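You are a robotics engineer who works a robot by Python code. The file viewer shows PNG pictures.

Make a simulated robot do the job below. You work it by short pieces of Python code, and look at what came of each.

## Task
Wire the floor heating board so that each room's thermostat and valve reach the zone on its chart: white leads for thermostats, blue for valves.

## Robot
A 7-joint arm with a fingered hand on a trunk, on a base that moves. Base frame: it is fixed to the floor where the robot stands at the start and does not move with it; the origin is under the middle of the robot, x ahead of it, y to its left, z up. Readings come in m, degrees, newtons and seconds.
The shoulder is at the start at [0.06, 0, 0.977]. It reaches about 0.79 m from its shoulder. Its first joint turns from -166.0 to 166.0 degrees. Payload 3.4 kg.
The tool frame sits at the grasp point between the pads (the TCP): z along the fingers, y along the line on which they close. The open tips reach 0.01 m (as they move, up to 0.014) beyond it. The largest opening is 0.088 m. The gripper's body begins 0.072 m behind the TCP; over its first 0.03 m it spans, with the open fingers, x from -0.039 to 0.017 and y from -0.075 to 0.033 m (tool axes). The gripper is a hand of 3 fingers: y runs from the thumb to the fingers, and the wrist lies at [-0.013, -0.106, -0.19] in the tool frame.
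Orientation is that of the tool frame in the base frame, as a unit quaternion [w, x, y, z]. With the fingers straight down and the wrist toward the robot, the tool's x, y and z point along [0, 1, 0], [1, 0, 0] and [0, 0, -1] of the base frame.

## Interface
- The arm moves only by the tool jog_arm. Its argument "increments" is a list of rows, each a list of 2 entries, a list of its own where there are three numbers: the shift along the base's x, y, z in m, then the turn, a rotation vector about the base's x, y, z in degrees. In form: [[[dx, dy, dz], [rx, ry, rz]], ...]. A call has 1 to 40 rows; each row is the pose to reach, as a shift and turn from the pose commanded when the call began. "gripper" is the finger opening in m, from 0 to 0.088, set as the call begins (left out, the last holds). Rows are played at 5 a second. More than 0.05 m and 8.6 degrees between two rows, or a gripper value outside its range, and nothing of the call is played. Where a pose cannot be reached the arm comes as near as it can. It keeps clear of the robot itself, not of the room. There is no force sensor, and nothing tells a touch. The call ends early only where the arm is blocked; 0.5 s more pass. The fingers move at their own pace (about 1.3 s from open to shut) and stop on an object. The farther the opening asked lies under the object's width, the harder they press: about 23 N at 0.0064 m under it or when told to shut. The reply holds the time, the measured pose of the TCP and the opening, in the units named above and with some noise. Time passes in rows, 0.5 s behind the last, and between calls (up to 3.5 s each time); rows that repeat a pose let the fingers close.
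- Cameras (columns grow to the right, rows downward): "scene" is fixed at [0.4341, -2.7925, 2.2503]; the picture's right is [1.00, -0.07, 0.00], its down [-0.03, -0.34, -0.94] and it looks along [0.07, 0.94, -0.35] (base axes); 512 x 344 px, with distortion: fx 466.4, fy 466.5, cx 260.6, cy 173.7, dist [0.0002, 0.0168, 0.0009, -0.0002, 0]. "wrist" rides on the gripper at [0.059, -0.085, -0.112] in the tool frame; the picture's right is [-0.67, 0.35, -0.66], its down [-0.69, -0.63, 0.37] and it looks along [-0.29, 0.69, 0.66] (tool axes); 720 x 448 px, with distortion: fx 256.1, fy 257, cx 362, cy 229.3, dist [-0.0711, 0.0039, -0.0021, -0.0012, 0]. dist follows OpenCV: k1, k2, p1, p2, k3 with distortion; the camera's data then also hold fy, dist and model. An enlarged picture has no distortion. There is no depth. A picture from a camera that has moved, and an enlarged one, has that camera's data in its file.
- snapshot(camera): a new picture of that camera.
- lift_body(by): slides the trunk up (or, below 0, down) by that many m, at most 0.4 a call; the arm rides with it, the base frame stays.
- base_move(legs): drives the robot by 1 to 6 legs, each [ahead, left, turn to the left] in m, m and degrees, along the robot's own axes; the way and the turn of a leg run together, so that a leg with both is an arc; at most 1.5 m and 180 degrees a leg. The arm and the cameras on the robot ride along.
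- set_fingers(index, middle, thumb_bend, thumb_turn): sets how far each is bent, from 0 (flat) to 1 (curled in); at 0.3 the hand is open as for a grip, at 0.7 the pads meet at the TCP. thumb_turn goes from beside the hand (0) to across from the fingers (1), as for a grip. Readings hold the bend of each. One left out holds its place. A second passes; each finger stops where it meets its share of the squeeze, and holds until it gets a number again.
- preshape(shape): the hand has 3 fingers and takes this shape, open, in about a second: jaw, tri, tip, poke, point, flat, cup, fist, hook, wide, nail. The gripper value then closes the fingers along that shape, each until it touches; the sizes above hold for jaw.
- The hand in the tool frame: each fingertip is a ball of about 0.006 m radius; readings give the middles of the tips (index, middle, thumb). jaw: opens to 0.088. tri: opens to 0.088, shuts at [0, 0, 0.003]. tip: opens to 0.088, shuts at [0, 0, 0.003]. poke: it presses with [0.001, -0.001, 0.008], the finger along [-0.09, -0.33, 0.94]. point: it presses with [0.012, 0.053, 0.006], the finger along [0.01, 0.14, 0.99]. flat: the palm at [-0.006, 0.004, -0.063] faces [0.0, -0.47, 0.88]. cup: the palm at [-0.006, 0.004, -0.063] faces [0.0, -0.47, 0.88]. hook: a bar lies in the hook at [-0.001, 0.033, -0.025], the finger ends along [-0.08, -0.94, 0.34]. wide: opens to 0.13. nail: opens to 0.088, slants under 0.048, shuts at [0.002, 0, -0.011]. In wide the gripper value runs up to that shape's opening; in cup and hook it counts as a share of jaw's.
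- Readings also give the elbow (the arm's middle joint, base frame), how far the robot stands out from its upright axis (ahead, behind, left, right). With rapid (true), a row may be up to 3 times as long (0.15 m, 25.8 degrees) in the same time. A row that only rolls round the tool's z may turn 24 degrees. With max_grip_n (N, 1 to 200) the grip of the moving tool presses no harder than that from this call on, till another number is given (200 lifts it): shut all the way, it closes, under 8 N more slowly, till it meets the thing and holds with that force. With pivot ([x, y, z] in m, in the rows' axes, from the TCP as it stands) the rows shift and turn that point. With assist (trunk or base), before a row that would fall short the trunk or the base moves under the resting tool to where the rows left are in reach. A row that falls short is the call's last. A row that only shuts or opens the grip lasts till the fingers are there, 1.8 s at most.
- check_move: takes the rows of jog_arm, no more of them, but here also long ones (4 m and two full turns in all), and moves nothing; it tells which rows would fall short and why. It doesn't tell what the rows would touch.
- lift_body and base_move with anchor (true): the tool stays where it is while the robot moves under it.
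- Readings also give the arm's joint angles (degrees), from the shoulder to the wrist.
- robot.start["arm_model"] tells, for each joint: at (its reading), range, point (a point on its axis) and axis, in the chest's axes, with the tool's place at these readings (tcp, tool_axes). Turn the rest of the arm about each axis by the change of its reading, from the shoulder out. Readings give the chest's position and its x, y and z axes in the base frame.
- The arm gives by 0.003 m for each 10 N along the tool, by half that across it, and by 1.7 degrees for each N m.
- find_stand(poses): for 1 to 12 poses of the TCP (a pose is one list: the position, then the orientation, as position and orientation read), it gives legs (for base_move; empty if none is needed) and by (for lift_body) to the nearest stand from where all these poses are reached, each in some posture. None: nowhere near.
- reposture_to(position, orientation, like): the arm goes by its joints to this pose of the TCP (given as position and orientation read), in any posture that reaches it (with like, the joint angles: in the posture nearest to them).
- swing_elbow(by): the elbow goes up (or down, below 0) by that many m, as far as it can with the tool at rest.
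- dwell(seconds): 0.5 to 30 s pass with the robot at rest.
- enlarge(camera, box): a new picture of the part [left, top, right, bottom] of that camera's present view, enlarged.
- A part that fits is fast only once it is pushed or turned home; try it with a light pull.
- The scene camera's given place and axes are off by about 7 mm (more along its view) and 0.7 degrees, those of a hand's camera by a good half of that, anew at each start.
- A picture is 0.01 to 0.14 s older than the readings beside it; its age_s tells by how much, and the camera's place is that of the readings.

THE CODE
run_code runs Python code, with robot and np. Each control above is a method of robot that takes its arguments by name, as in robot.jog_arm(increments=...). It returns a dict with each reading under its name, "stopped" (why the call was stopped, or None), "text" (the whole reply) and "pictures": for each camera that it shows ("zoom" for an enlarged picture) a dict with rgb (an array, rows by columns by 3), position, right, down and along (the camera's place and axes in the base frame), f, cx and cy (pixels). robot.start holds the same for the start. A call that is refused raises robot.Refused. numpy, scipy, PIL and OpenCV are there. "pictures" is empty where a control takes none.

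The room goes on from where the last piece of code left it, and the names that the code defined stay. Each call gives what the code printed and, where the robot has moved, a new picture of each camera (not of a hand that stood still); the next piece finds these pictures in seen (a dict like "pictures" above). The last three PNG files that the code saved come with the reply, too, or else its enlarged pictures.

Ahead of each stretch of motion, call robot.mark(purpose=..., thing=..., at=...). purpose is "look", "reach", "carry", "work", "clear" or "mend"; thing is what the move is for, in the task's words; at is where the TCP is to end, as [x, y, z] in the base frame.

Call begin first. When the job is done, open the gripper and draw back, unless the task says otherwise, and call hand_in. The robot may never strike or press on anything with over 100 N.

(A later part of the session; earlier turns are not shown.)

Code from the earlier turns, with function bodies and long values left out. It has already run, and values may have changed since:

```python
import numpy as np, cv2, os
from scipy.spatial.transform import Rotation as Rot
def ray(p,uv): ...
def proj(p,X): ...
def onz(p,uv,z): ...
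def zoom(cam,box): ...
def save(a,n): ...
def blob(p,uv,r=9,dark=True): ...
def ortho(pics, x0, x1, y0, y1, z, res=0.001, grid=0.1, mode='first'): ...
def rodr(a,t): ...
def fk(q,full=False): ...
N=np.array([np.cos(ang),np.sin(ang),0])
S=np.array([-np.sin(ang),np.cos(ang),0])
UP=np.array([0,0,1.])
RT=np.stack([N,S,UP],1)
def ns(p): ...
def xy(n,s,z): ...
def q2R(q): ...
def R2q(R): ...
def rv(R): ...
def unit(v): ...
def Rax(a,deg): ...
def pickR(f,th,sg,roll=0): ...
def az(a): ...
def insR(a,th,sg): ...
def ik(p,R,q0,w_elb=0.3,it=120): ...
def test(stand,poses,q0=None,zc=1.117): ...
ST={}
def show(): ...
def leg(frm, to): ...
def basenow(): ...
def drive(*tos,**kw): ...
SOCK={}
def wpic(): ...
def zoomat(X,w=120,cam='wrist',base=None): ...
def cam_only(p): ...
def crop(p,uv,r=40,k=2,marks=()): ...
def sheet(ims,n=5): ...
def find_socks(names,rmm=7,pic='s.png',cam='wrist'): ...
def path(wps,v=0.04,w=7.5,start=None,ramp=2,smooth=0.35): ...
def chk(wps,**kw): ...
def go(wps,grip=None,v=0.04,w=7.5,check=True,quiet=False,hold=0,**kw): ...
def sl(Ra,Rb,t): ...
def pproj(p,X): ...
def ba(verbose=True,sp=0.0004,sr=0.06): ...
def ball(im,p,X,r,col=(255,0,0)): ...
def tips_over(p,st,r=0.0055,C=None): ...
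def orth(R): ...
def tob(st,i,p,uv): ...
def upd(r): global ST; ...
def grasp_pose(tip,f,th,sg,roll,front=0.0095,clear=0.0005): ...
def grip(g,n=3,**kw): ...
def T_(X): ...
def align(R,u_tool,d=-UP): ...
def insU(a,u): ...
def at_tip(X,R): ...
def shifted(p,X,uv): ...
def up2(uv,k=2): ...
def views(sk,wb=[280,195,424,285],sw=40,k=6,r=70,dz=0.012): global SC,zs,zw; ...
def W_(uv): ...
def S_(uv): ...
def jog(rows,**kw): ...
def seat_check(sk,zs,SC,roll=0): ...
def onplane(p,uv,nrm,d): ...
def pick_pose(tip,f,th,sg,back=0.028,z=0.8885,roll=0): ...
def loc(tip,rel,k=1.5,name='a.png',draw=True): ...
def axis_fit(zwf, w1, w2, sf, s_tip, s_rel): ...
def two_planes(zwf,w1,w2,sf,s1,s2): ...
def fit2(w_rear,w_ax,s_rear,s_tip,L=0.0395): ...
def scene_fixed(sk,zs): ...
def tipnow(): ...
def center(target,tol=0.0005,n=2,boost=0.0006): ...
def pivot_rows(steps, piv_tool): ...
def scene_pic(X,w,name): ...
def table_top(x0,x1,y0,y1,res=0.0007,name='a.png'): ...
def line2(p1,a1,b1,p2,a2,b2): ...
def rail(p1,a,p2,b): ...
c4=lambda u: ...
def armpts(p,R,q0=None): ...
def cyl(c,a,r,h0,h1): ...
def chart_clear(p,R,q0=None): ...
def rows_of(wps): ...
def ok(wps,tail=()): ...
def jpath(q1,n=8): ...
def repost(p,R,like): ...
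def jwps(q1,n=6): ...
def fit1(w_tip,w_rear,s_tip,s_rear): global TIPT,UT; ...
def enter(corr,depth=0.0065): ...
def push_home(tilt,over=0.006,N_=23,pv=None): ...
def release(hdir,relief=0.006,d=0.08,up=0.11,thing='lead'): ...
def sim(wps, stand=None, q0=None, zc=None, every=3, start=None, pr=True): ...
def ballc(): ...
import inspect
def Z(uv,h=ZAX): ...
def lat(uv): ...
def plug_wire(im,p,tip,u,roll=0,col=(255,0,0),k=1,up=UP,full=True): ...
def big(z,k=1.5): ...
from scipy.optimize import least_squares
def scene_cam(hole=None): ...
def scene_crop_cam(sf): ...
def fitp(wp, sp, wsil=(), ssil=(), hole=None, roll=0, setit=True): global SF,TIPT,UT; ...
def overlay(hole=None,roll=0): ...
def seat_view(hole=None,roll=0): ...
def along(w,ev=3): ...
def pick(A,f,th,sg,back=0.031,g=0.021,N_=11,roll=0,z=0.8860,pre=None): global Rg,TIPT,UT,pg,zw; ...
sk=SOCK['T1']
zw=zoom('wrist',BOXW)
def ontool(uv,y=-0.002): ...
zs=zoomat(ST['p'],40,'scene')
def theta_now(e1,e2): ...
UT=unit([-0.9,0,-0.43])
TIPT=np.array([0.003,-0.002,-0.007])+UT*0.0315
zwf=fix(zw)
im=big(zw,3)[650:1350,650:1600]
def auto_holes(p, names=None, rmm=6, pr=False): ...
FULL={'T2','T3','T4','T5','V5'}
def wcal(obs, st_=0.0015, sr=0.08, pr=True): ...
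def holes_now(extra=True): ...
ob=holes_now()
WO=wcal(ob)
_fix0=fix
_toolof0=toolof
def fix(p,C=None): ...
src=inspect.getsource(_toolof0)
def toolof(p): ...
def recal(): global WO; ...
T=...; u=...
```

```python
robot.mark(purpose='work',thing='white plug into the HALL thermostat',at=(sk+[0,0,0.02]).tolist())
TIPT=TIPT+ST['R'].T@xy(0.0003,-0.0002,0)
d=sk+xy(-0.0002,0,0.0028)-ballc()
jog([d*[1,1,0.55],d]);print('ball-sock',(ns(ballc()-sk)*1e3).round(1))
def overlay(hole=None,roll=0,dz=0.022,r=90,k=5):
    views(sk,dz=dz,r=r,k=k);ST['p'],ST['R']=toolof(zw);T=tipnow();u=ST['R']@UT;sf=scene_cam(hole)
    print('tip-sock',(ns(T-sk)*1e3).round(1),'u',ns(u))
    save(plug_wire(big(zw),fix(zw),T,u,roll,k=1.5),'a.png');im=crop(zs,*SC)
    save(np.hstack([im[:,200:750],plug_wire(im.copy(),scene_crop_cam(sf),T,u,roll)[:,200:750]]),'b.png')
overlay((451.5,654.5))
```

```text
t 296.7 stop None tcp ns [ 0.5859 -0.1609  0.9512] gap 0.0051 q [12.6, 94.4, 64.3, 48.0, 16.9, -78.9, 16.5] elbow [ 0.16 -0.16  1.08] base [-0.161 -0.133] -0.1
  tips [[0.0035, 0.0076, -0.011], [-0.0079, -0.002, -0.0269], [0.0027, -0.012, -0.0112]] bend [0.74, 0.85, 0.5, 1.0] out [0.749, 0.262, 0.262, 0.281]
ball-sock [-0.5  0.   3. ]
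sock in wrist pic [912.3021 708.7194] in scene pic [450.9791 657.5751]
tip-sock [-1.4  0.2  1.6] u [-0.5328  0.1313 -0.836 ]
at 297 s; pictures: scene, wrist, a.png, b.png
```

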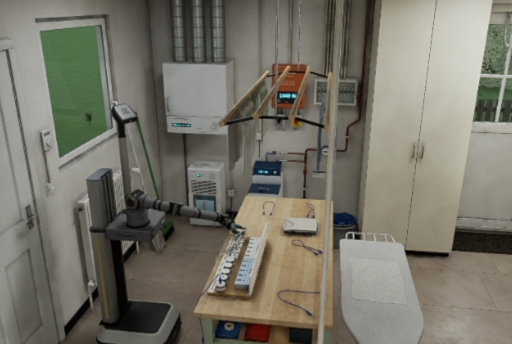

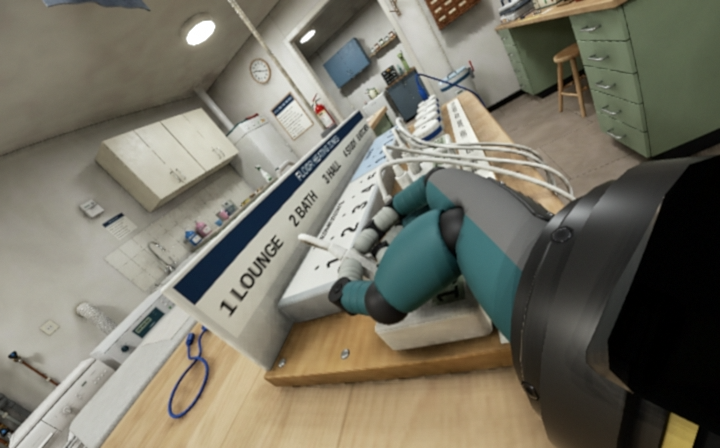

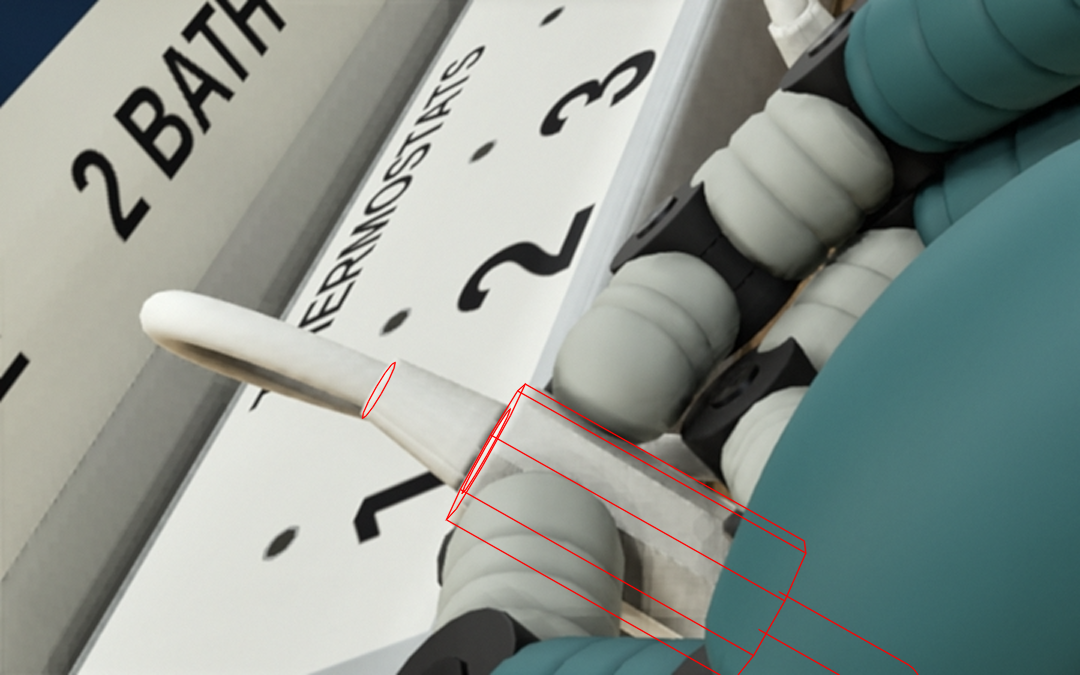

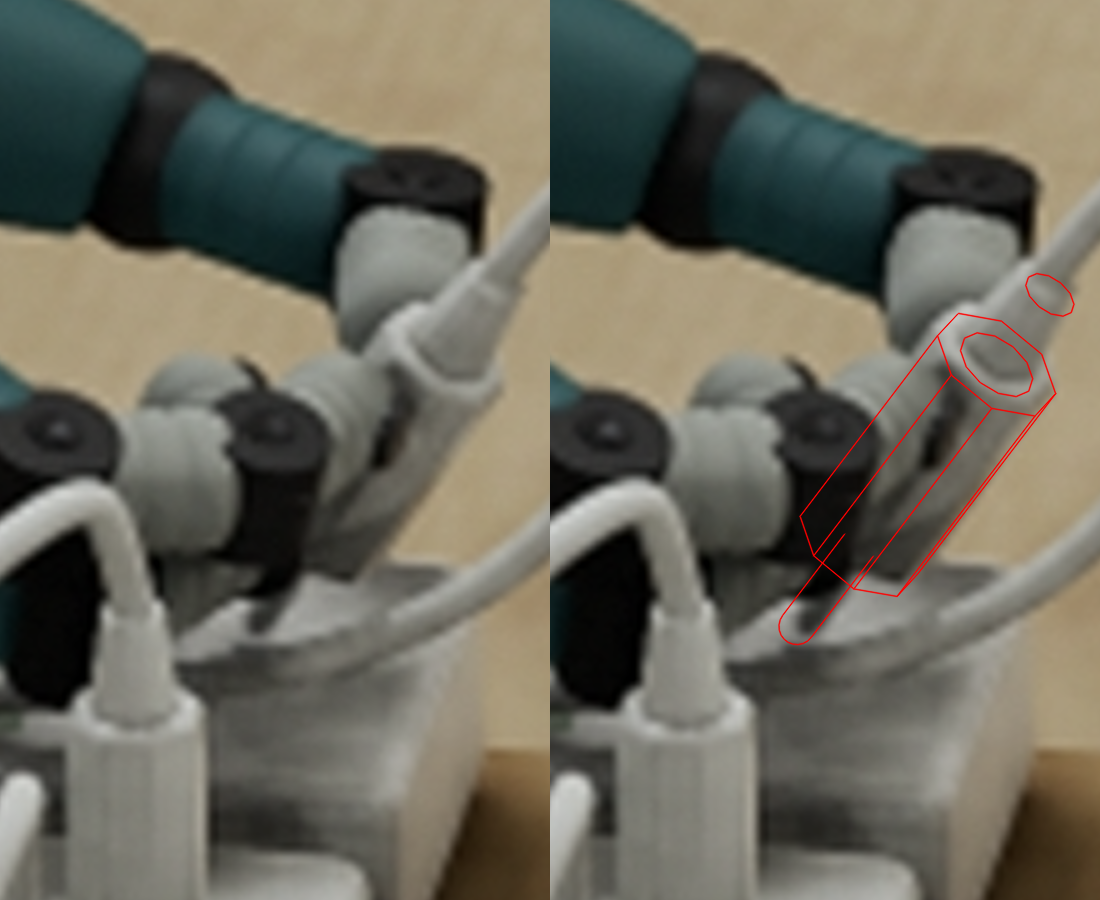

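```python
r=upd(robot.set_fingers(middle=0.85));show()
recal()
views(sk,dz=0.022,r=90,k=5)
```

```text
t 297.6 stop None tcp ns [ 0.5858 -0.1611  0.9511] gap 0.0051 q [12.6, 94.4, 64.3, 48.0, 17.0, -78.9, 16.5] elbow [ 0.16 -0.16  1.08] base [-0.161 -0.133] -0.1
  tips [[0.0031, 0.0068, -0.0109], [-0.0086, -0.0076, -0.0267], [0.0027, -0.013, -0.01]] bend [0.75, 0.85, 0.5, 1.0] out [0.75, 0.262, 0.262, 0.281]
wcal ['V1', 'ZT1', 'ZT2', 'ZV1', 'ZT4', 'ZT5', 'ZT3'] shift [0.66 0.19 0.63] sd [0.41 0.38 0.27] rot [-0.05 -0.03  0.02] rms mm 0.06
WO [ 0.93  0.02 -1.15] 7
sock in wrist pic [921.8317 710.5189] in scene pic [450.9791 657.5751]
at 298 s; pictures: scene, wrist, a.png, b.png
```

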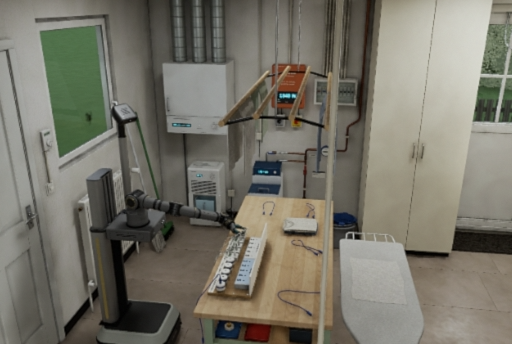

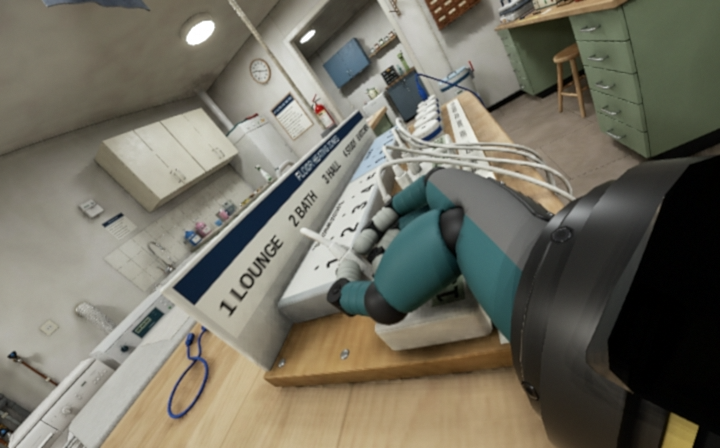

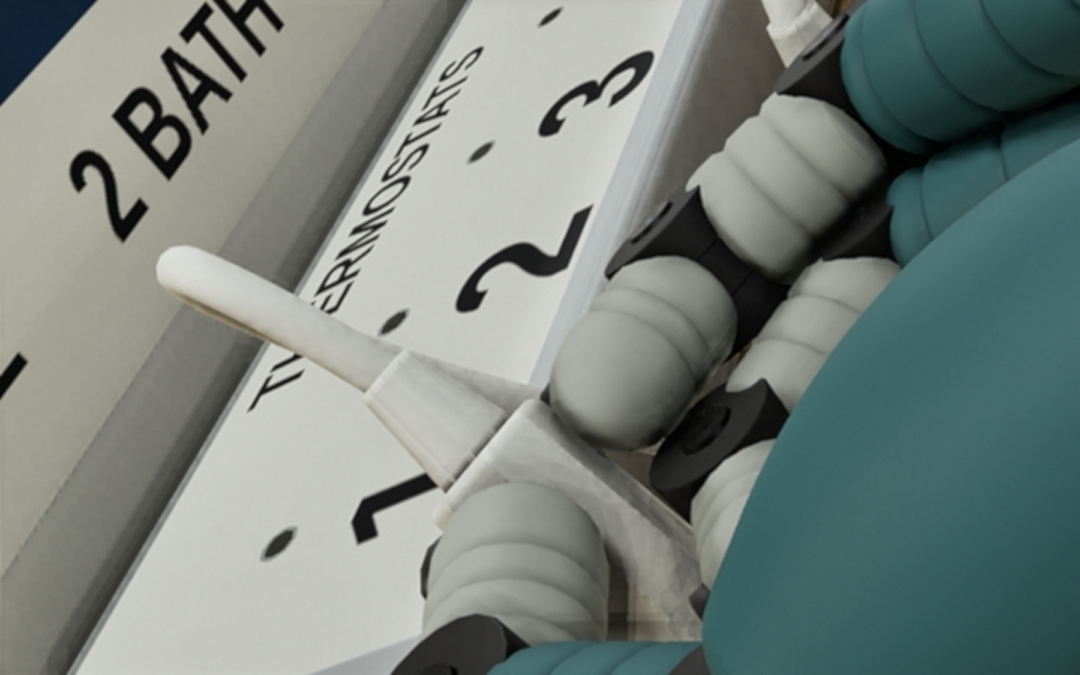

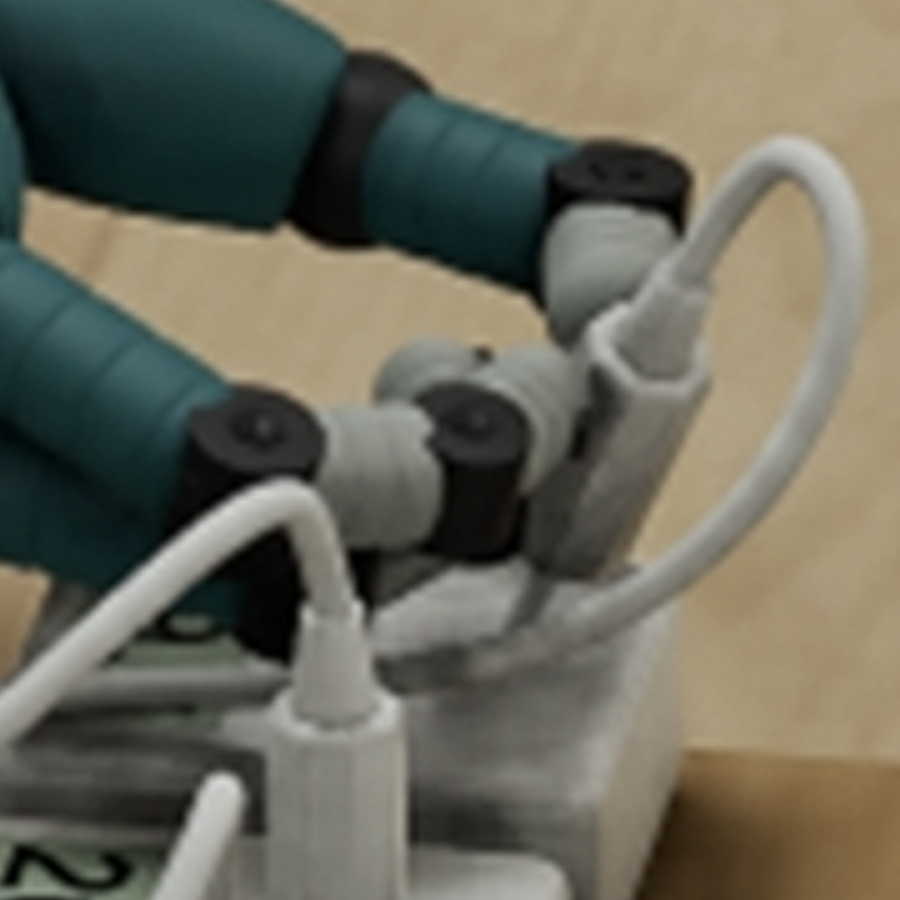

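```python
T,u=fitp(dict(rel=(386,374),rear=(475,451)),dict(rel=(681,282),rear=(654,358),ball=(524,616)),wsil=[[(548,409),(688,524)]],ssil=[[(708,392),(622,560)]],hole=(451.5,654.5))
print('ball-sock',(ns(T-u*0.0017-sk)*1e3).round(1),'axis at x=2.5',T_(T-u*0.031))
```

```text
res [ 0.  -0.6 -0.4  1.2  0.9 -1.3  2.6 -1.2 -1.7  1.2 -0.5 -0.8  0.8  0.4  0.8 -0.8  0.1]
u ns [-0.3811  0.2215 -0.8976] u tool [-0.9462 -0.1501 -0.2866] th -16.9 tip tool [-29.9  -7.7 -14.7] tip-sock [5.2 4.7 0.2] sd [0.17 0.41 0.2 ]
ball-sock [5.8 4.3 1.7] axis at x=2.5 [-0.6 -3.  -5.8]
at 298 s; pictures: a.png, b.png
```

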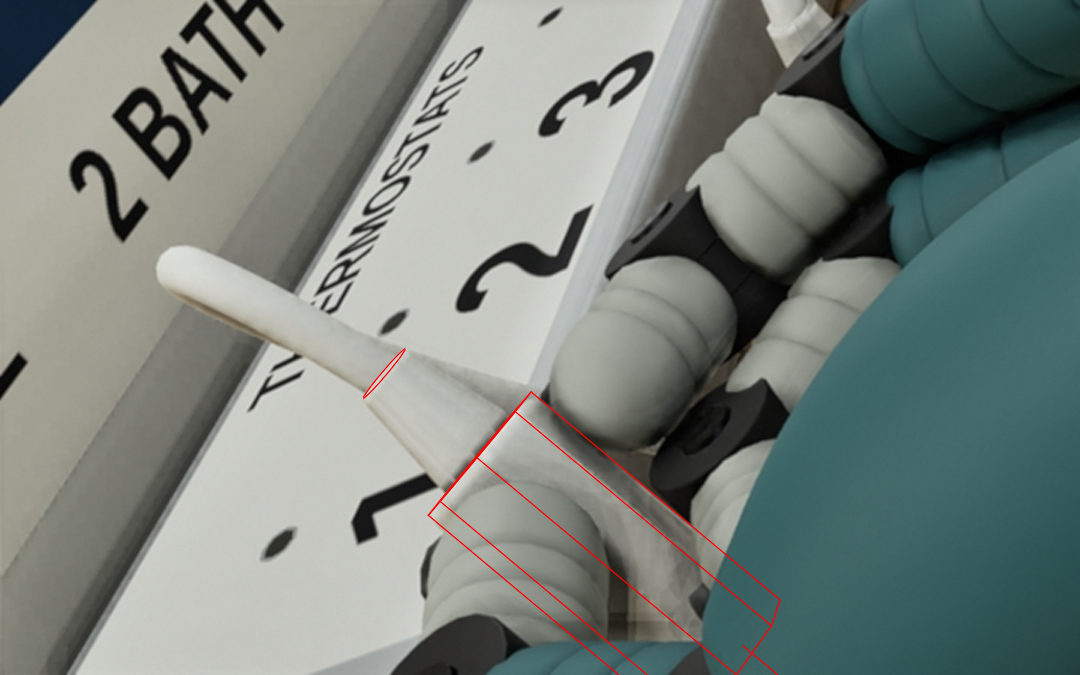

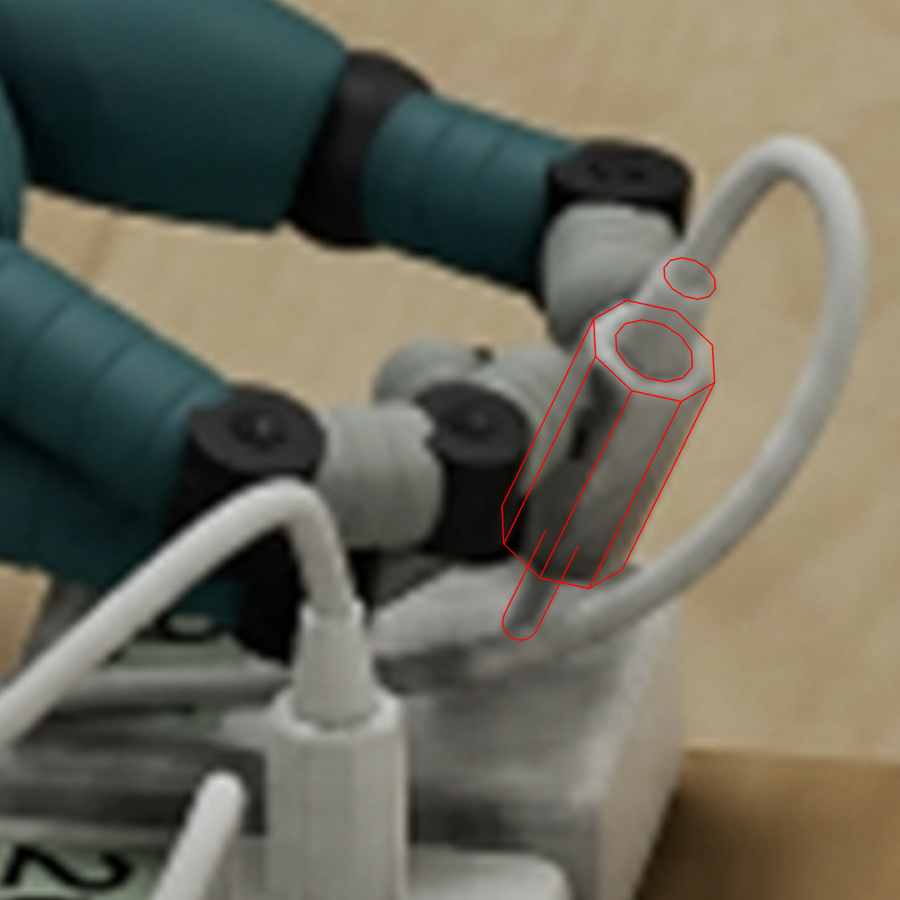

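```python
R_=ST['R'];yv=R_[:,1];u=R_@UT
hy=unit(yv*[1,1,0]);u2=unit(u-hy*(u@hy));Rn=align(R_,UT,u2);print(ns(u2),(Rn.T@-UP).round(2))
BT=TIPT-0.0017*UT
b0=ballc();tg=sk+xy(-0.0003,0,0.003)
Rm=sl(R_,Rn,0.4)
go([(b0*0.7+tg*0.3+[0,0,0.0015]-Rm@BT,Rm),(tg-Rn@BT,Rn)],v=0.006,w=4)
recal();overlay((451.5,654.5));print('ball-sock',(ns(ballc()-sk)*1e3).round(1))
```

```text
[-0.4123  0.0724 -0.9082] [-0.98 -0.14  0.14]
t 299.1 stop None tcp ns [ 0.5809 -0.1604  0.9533] gap 0.0 q [15.8, 92.4, 59.9, 54.9, 13.7, -79.9, 14.7] elbow [ 0.15 -0.17  1.08] base [-0.161 -0.133] -0.1
  tips [[0.0041, 0.0061, -0.0118], [-0.0081, -0.0121, -0.024], [0.0031, -0.0085, -0.0141]] bend [0.76, 0.85, 0.5, 1.0] out [0.742, 0.262, 0.262, 0.281]
  err mm [-0.6  0.1 -0.4] deg [0.12 0.04 0.07] rows 5
wcal ['V1', 'ZT1', 'ZT2', 'ZT3', 'ZT4', 'ZT5'] shift [-0.07  0.32  0.35] sd [0.43 0.37 0.26] rot [ 0.01 -0.02 -0.01] rms mm 0.02
WO [ 0.86  0.34 -0.8 ] 6
sock in wrist pic [851.7949 782.4949] in scene pic [450.9791 657.5751]
tip-sock [-1.6  0.5  1.4] u [-0.4132  0.0738 -0.9076]
ball-sock [-0.9  0.4  2.9]
at 299 s; pictures: scene, wrist, a.png, b.png
```

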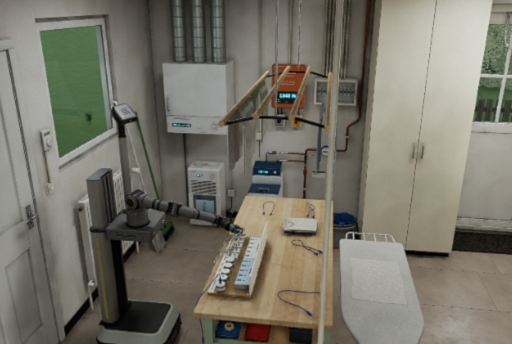

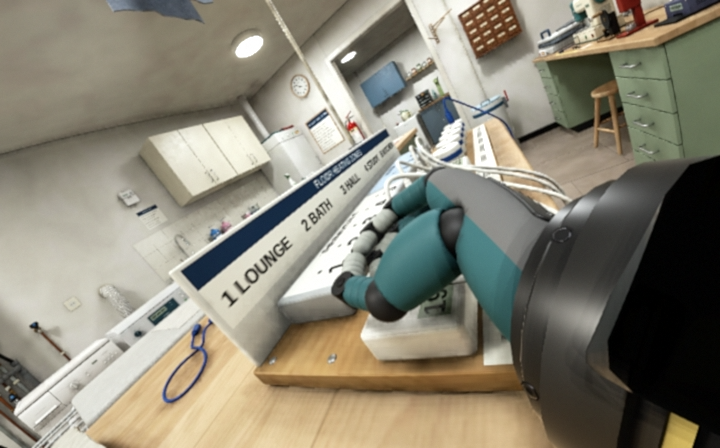

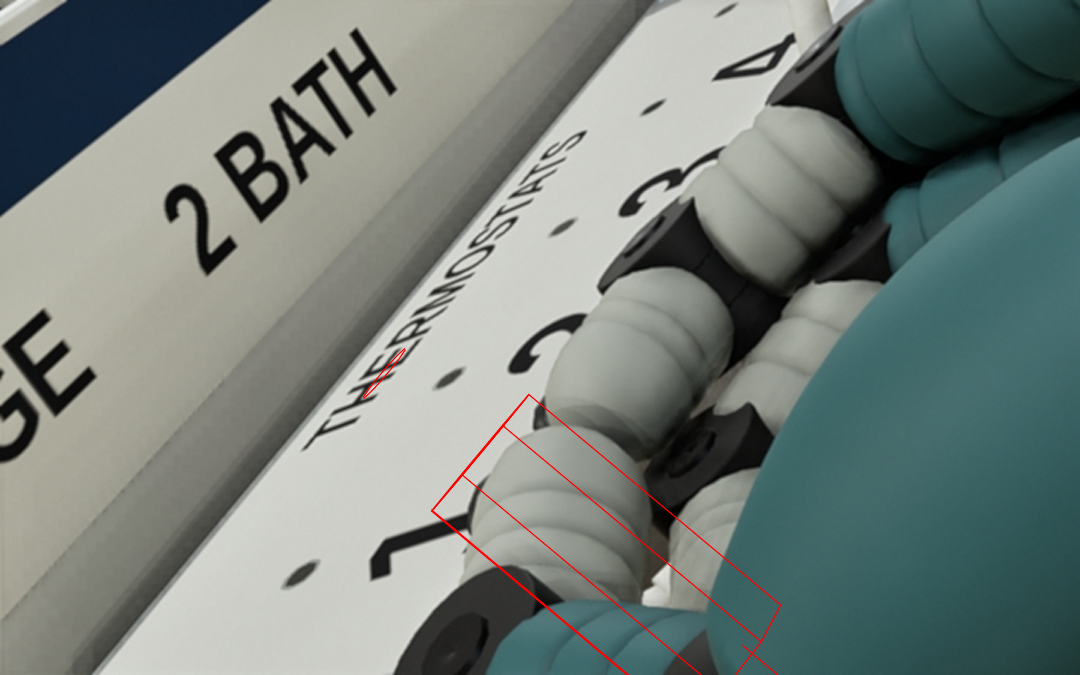

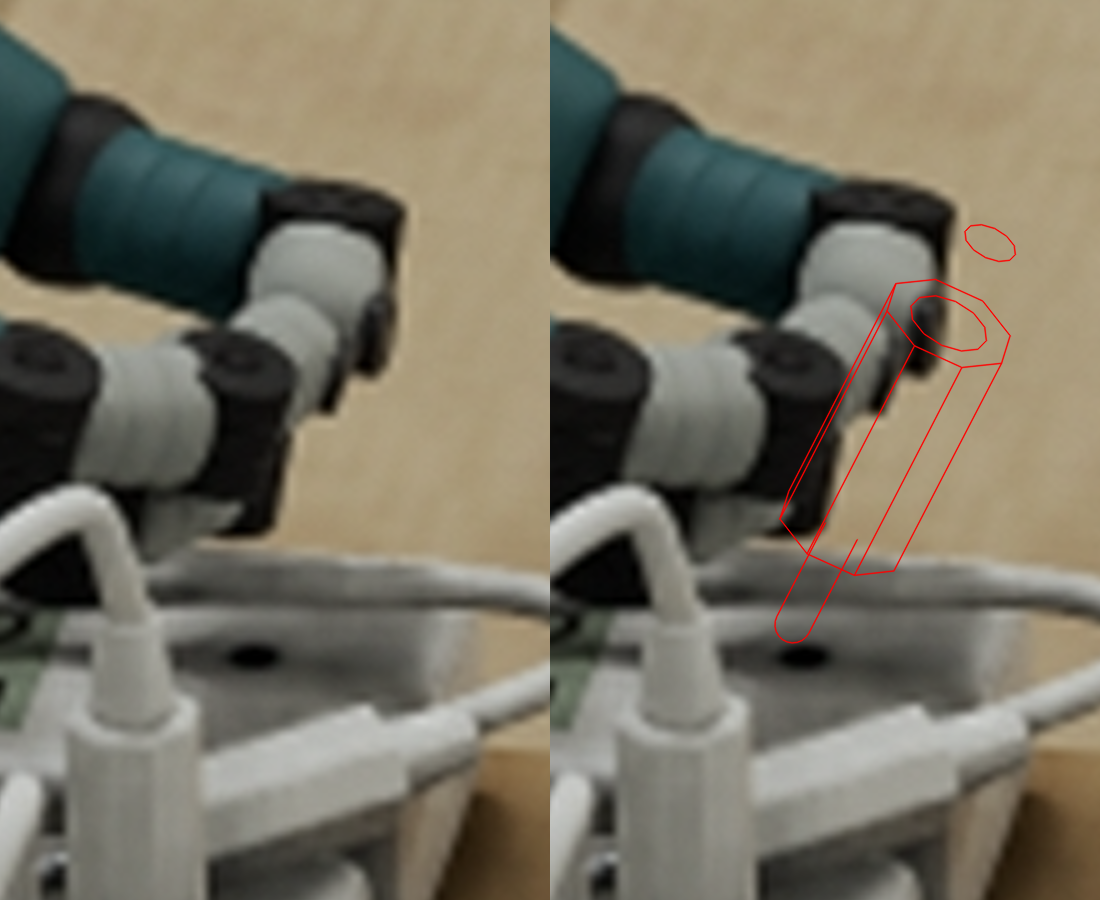

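```python
s2=scene_pic(xy(0.56,-0.18,0.93),40,'a.png');s3=scene_pic(xy(0.52,-0.18,0.90),85,'b.png')
```

```text
at 302 s; pictures: a.png, b.png
```

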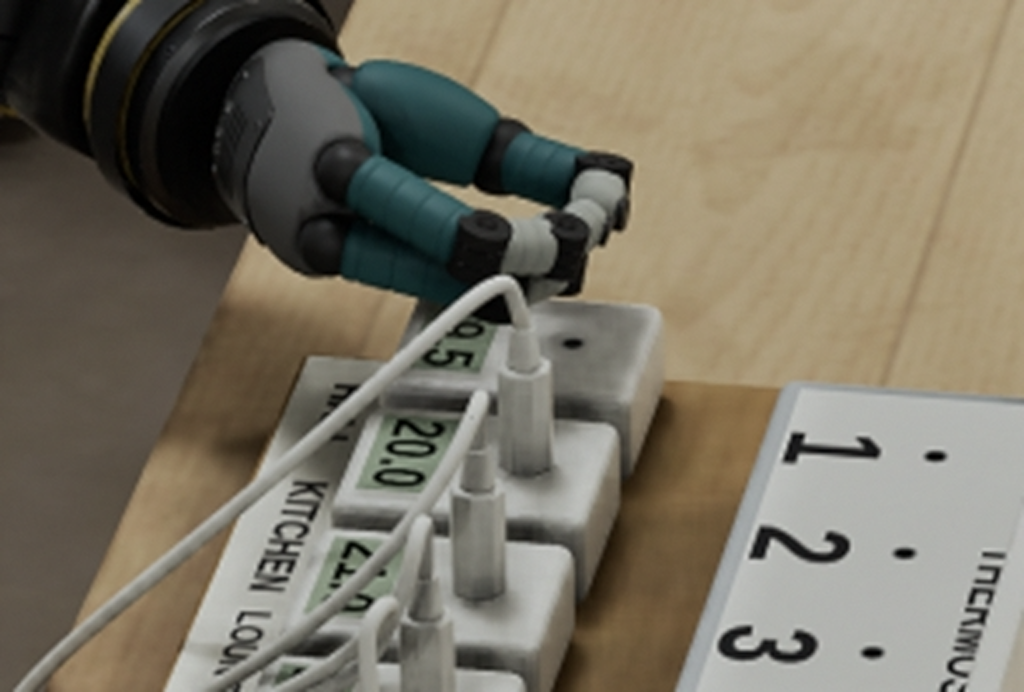

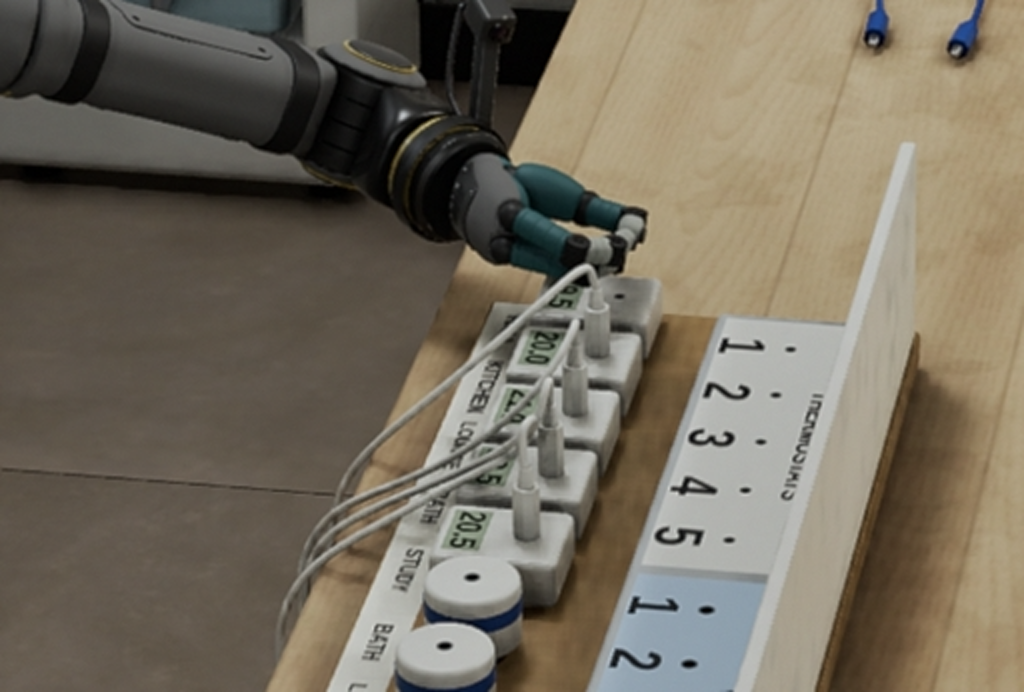

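```python
z1=zoom('scene',[100,250,240,344]);save(big(z1,2),'a.png')
print(ST['stands out'],ST['chest position'],ST['trunk travel left (down, up)'])
print({k:v for k,v in robot.start.items() if k not in('pictures','arm_model','text')})
```

```text
[0.742, 0.262, 0.262, 0.281] [-0.1856, -0.091, 1.1097] [-0.585, 0.005]
{'stopped': None, 'time_s': 0.0, 'position': [0.3557, -0.2642, 1.1558], 'orientation': [0.0, 0.707, 0.707, 0.0], 'finger_gap': 0.0878, 'shape': 'jaw', 'bend': [0.3, 0.3, 0.3, 0.97], 'fingertips': [[0.0051, 0.049, 0.0023], [-0.0096, 0.0503, 0.0034], [0.0003, -0.0499, 0.0012]], 'joint angles': [31.2, 2.4, -25.3, 73.5, 31.3, 82.7, -54.2], 'elbow': [0.0883, -0.0363, 1.2368], 'trunk travel left (down, up)': [-0.45, 0.14], 'robot x, y, heading': [0.0024, 0.001, 0.1], 'stands out': [0.421, 0.245, 0.24, 0.326], 'chest position': [-0.0002, 0.0, 0.9768], 'chest axes': [[1.0, 0.0, 0.0006], [0.0, 1.0, -0.0001], [-0.0006, 0.0001, 1.0]]}
at 302 s; pictures: a.png
```

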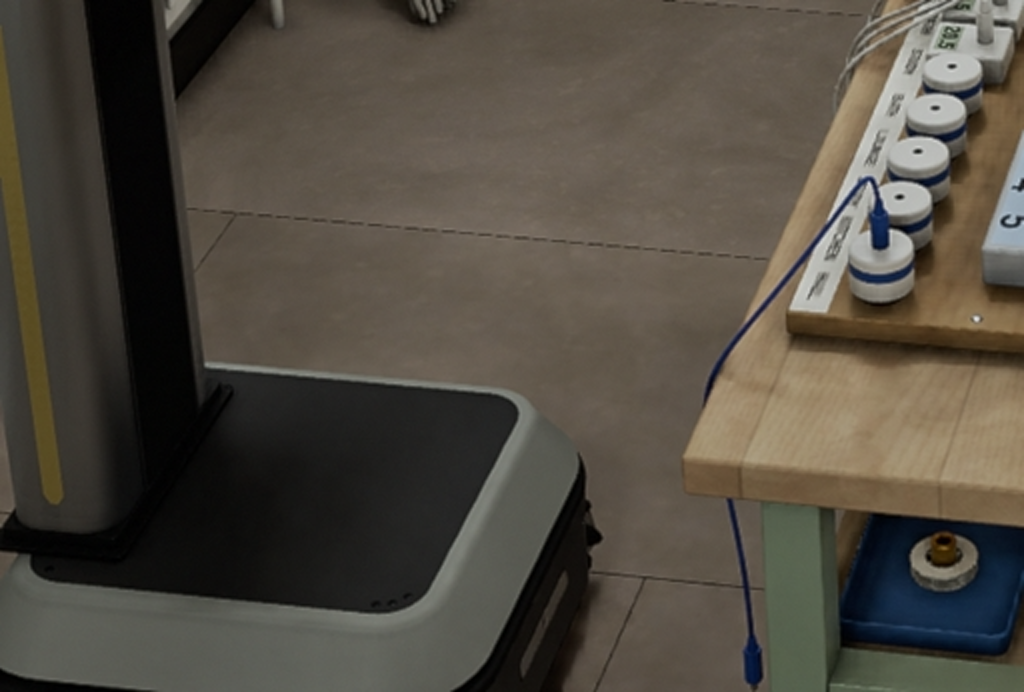

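```python
Rd=np.stack([S,N,-UP],1)
w=[(ST['p']+xy(-0.03,0.01,0.04),ST['R']),(xy(0.42,-0.14,1.0),sl(ST['R'],Rd,0.5)),(xy(0.33,-0.13,0.90),Rd)]
sim(w,every=4);print(ok(w))
robot.mark(purpose='mend',thing='white lead that fell to the floor',at=w[-1][0].tolist())
go(w,grip=0.021);print(ST['shape'])
WO=np.zeros(3)
w0=fix(wpic())
save(ortho([w0],0.0,0.8,-0.7,0.1,0.005,0.001,0.1),'a.png')
```

```text
0 [ 18.  90.  60.  60.  14. -82.  14.] err 0.000 elb [ 0.16 -0.18  1.09] wr [ 0.4  -0.03  0.97]
4 [ 37.  73.  61. 100.  17. -85.   4.] err 0.000 elb [ 0.12 -0.26  1.17] wr [ 0.3  -0.06  1.02]
8 [ 54.  55.  65. 122.  24. -65. -13.] err 0.000 elb [ 0.05 -0.29  1.25] wr [ 0.23 -0.11  1.07]
12 [ 64.  38.  68. 129.  36. -38. -34.] err 0.000 elb [ 0.   -0.27  1.31] wr [ 0.21 -0.14  1.11]
16 [ 48.  30.  49. 127.  54. -18. -64.] err 0.000 elb [ 0.02 -0.23  1.33] wr [ 0.22 -0.15  1.1 ]
18 [ 40.  29.  41. 125.  63. -15. -76.] err 0.000 elb [ 0.03 -0.21  1.32] wr [ 0.22 -0.14  1.09]
(True, 'every row is in reach')
t 306.1 stop None tcp ns [ 0.3295 -0.1304  0.9012] gap 0.0217 q [40.8, 30.0, 41.4, 125.1, 62.7, -14.8, -77.2] elbow [ 0.03 -0.21  1.32] base [-0.161 -0.133] -0.1
  tips [[0.0021, 0.0173, -0.0109], [-0.0069, -0.0026, -0.0398], [0.002, -0.017, -0.0123]] bend [0.71, 0.93, 0.5, 1.0] out [0.544, 0.262, 0.262, 0.281]
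  err mm [-0.5 -0.4  1.2] deg [-0.32 -0.19  0.38] rows 19
nail
at 306 s; pictures: scene, wrist, a.png
```

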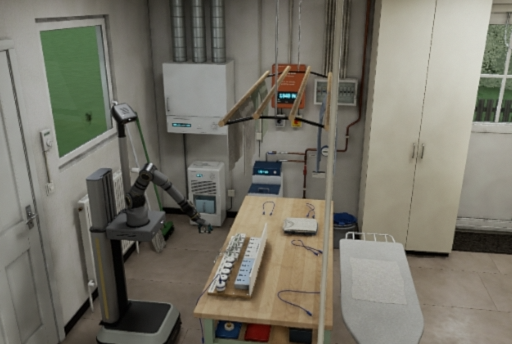

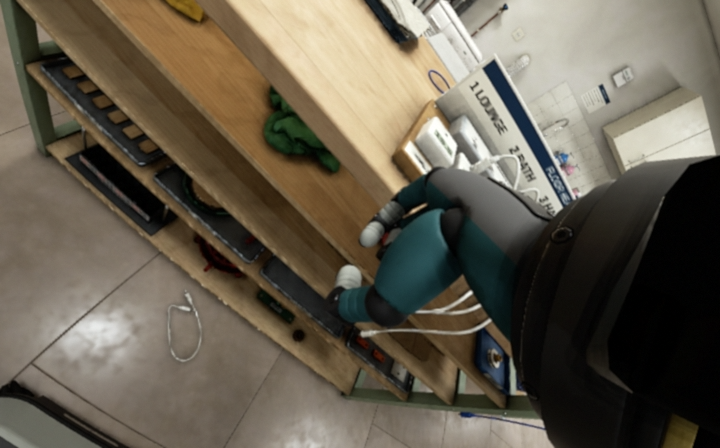

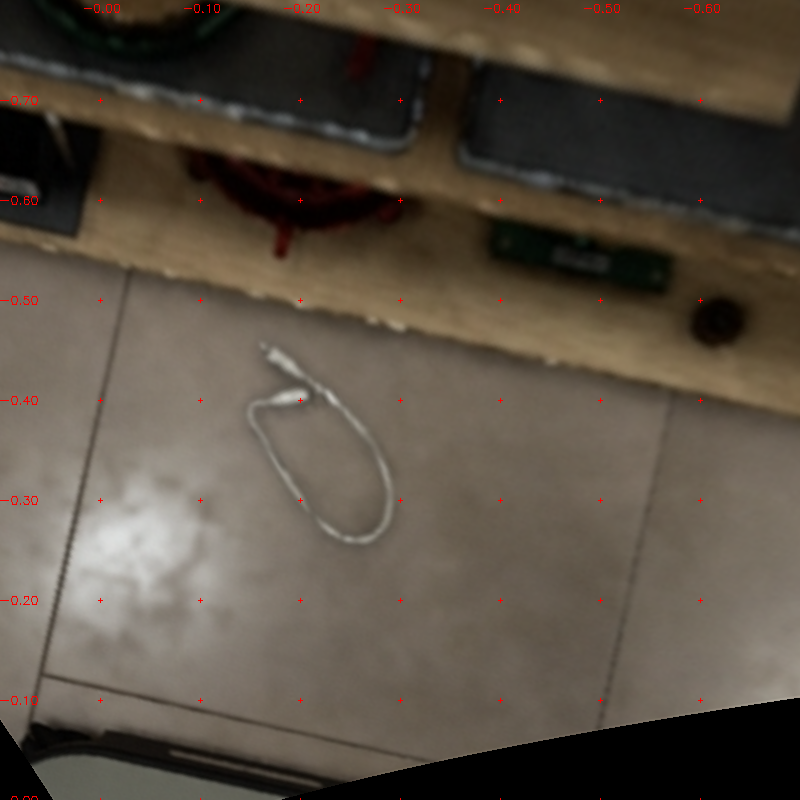

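```python
zw=zoom('wrist',[110,280,254,370]);save(big(zw),'a.png');WF1=(w0,fix(zw))
z2=zoom('wrist',[0,0,360,224]);save(big(z2),'b.png');z3=zoom('wrist',[280,270,566,448]);save(big(z3),'c.png');WF1+=(fix(z2),fix(z3))
```

```text
at 306 s; pictures: a.png, b.png, c.png
```

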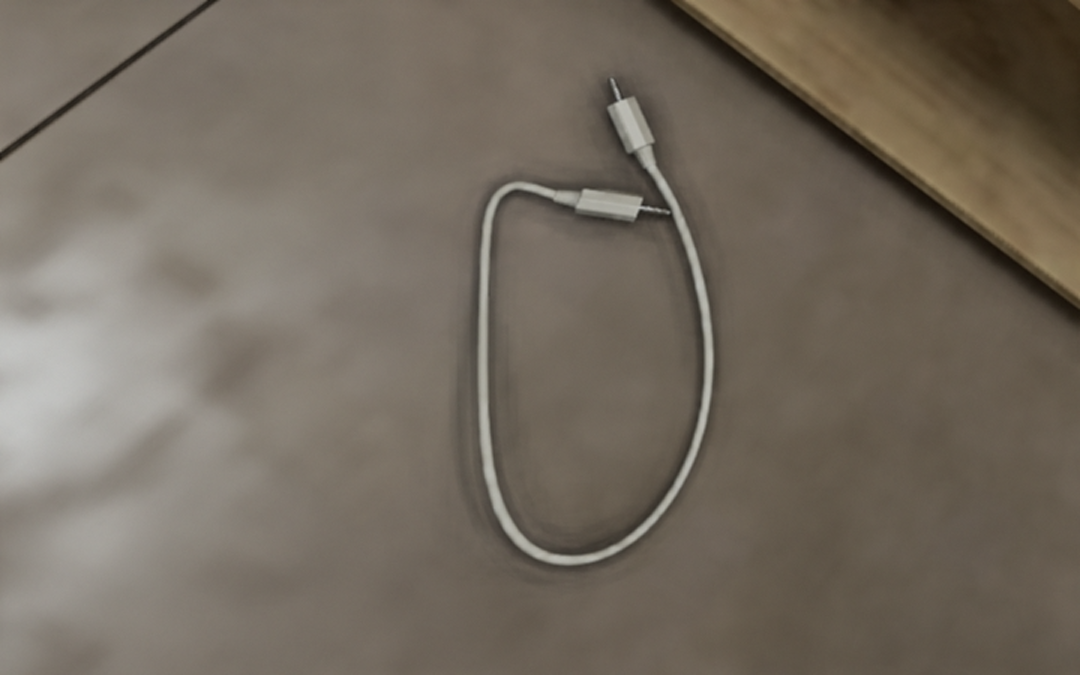

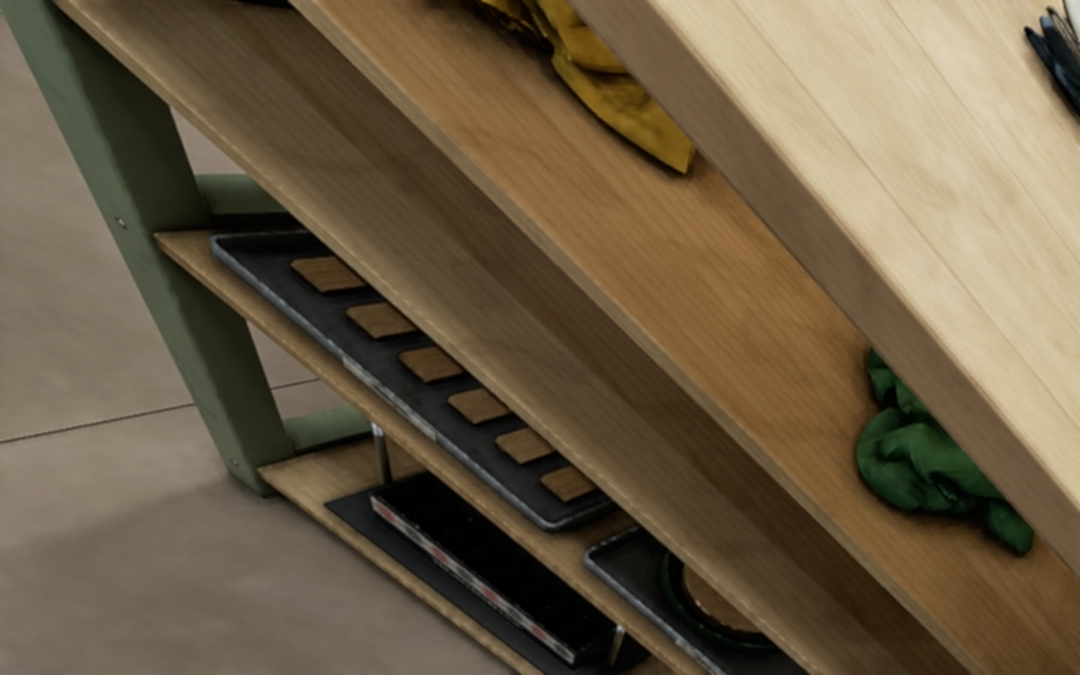

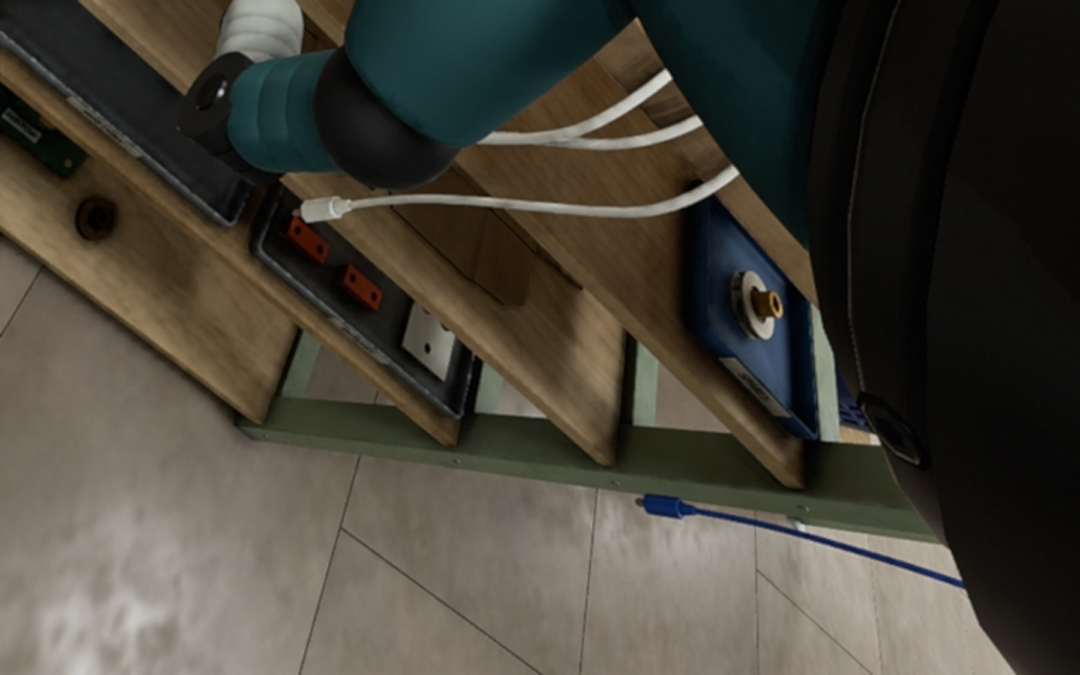

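```python
zz=WF1[1]
for nm,t_,r_ in [('outer',(613,78),(649,165)),('inner',(670,212),(555,195))]:
    A=onz(zz,up2(t_,1.5),0.006);B=onz(zz,up2(r_,1.5),0.006);print(nm,ns(A),np.linalg.norm(A-B),ns(unit(A-B)))
for uv in [(232,477),(265,496)]: print(ns(onz(WF1[2],up2(uv,1.5),0)))
sl_=ns(onz(WF1[2],up2((265,496),1.5),0))[1]
for uv in [(258,469),(152,234)]: print('shelf',ns(onplane(WF1[2],up2(uv,1.5),S,sl_)))
for uv in [(236,426),(250,438)]: print(ns(onz(WF1[3],up2(uv,1.5),0)))
sr_=ns(onz(WF1[3],up2((236,426),1.5),0))[1]
for uv in [(262,424),(456,446),(612,465),(803,488)]: print('shelf',ns(onplane(WF1[3],up2(uv,1.5),S,sr_)))
print('loop',[ns(onz(zz,up2(uv,1.5),0.004)).round(3) for uv in [(500,192),(483,300),(495,500),(570,562),(690,460),(705,300)]])
```

```text
outer [ 0.48  -0.063  0.006] 0.04829030739442758 [0.4598 0.888  0.    ]
inner [ 0.4463 -0.1294  0.006 ] 0.049977896552736066 [ 0.4345 -0.9007  0.    ]
[0.5135 0.5523 0.    ]
[0.5179 0.5218 0.    ]
shelf [0.5217 0.5218 0.0509]
shelf [0.5196 0.5218 0.359 ]
[ 0.5039 -0.821   0.    ]
[ 0.5022 -0.8483  0.    ]
shelf [ 0.5096 -0.821   0.0495]
shelf [ 0.5103 -0.821   0.3591]
shelf [ 0.5097 -0.821   0.5328]
shelf [ 0.5093 -0.821   0.6903]
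loop [array([ 0.413, -0.066,  0.004]), array([ 0.374, -0.096,  0.004]), array([ 0.315, -0.163,  0.004]), array([ 0.31 , -0.207,  0.004]), array([ 0.366, -0.218,  0.004]), array([ 0.424, -0.172,  0.004])]
at 306 s; pictures: none, as the robot has not moved
```

```python
A=xy(0.4805,-0.062,0.006);f=unit(xy(0.46,0.888,0))
pg,Rg=pick_pose(A,f,15,1,0.0315,0.0055,roll=6)
for zc in(0.71,0.58):
    print(zc);sim([(pg+[0,0,0.06],Rg),(pg,Rg)],zc=zc,every=4)
print(ns(pg),[ns(pg+Rg@np.array(t)).round(3) for t in [(0.003,0.05,-0.045),(-0.01,0.05,-0.045),(0,0.04,-0.1),(0,0.033,-0.025),(0.002,-0.035,-0.012)]])
```

```text
0.71
0 [ 41.  34.  42. 124.  60. -17. -75.] err 0.000 elb [ 0.04 -0.22  0.91] wr [ 0.23 -0.14  0.68]
4 [ 34.  69.  41. 101.  40. -32. -64.] err 0.000 elb [ 0.12 -0.26  0.78] wr [ 0.28 -0.12  0.55]
8 [ 22. 103.  40.  62.  28. -30. -56.] err 0.000 elb [ 0.14 -0.21  0.63] wr [ 0.32 -0.1   0.4 ]
12 [ -5. 118.  -2.  15.  47. -14. -13.] err 0.178 elb [ 0.11 -0.12  0.56] wr [ 0.36 -0.09  0.37]
15 [-12. 118. -39.  16.  66. -15.  12.] err 0.294 elb [ 0.12 -0.11  0.56] wr [ 0.37 -0.09  0.38]
0.58
0 [ 41.  34.  42. 123.  60. -17. -75.] err 0.000 elb [ 0.04 -0.22  0.78] wr [ 0.23 -0.14  0.55]
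4 [ 32.  68.  41.  99.  43. -32. -63.] err 0.000 elb [ 0.12 -0.25  0.65] wr [ 0.3  -0.11  0.43]
8 [ 21. 102.  42.  61.  30. -32. -51.] err 0.000 elb [ 0.14 -0.2   0.5 ] wr [ 0.33 -0.09  0.28]
12 [ -1. 118.  23.  17.  44. -16. -36.] err 0.107 elb [ 0.11 -0.12  0.43] wr [ 0.36 -0.09  0.24]
[ 0.4677 -0.0893 -0.0062] [array([ 0.504, -0.118,  0.043]), array([ 0.498, -0.129,  0.04 ]), array([ 0.482, -0.126,  0.094]), array([ 0.492, -0.109,  0.021]), array([ 0.435, -0.074,  0.002])]
at 306 s; pictures: none, as the robot has not moved
```

```python
sim([(pg+[0,0,0.06],Rg),(pg,Rg)],zc=0.535,stand=(-0.085,-0.125,0),every=4)
robot.mark(purpose='mend',thing='white lead that fell to the floor',at=pg.tolist())
upd(robot.lift_body(by=-0.29));upd(robot.lift_body(by=-0.285));show();print(ST['chest position'])
drive((-0.085,-0.125,0))
print(ok([(pg+[0,0,0.06],Rg),(pg,Rg)]))
zw=zoomat(A-f*0.025,144);save(plug_wire(big(zw),fix(zw),A,f,0,k=1.5),'a.png')
```

```text
0 [ 42.  34.  43. 124.  58. -18. -74.] err 0.000 elb [ 0.12 -0.22  0.74] wr [ 0.3  -0.13  0.5 ]
4 [ 38.  72.  43. 108.  31. -41. -53.] err 0.000 elb [ 0.19 -0.26  0.59] wr [ 0.33 -0.1   0.36]
8 [ 31. 105.  41.  78.  12. -45. -36.] err 0.000 elb [ 0.2  -0.23  0.44] wr [ 0.33 -0.09  0.2 ]
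10 [ 28. 113.  41.  66.   8. -41. -34.] err 0.000 elb [ 0.19 -0.21  0.41] wr [ 0.33 -0.09  0.16]
t 314.0 stop None tcp ns [ 0.3284 -0.1317  0.3264] gap 0.0217 q [42.1, 31.0, 42.8, 125.1, 62.8, -15.8, -78.0] elbow [ 0.03 -0.22  0.75] base [-0.161 -0.133] -0.1
  tips [[0.0021, 0.0173, -0.0109], [-0.0069, -0.0026, -0.0398], [0.002, -0.017, -0.0123]] bend [0.71, 0.93, 0.5, 1.0] out [0.544, 0.262, 0.262, 0.281]
[-0.1863, -0.0918, 0.5386]
t 315.1 stop None tcp ns [ 0.405  -0.1231  0.3278] gap 0.0217 q [42.1, 31.3, 42.9, 125.0, 62.5, -16.0, -77.8] elbow [ 0.1  -0.21  0.75] base [-0.089 -0.12 ] -0.3
  tips [[0.0021, 0.0173, -0.0109], [-0.0069, -0.0026, -0.0398], [0.002, -0.017, -0.0123]] bend [0.71, 0.93, 0.5, 1.0] out [0.544, 0.278, 0.267, 0.281]
(True, 'every row is in reach')
at 315 s; pictures: scene, wrist, a.png
```

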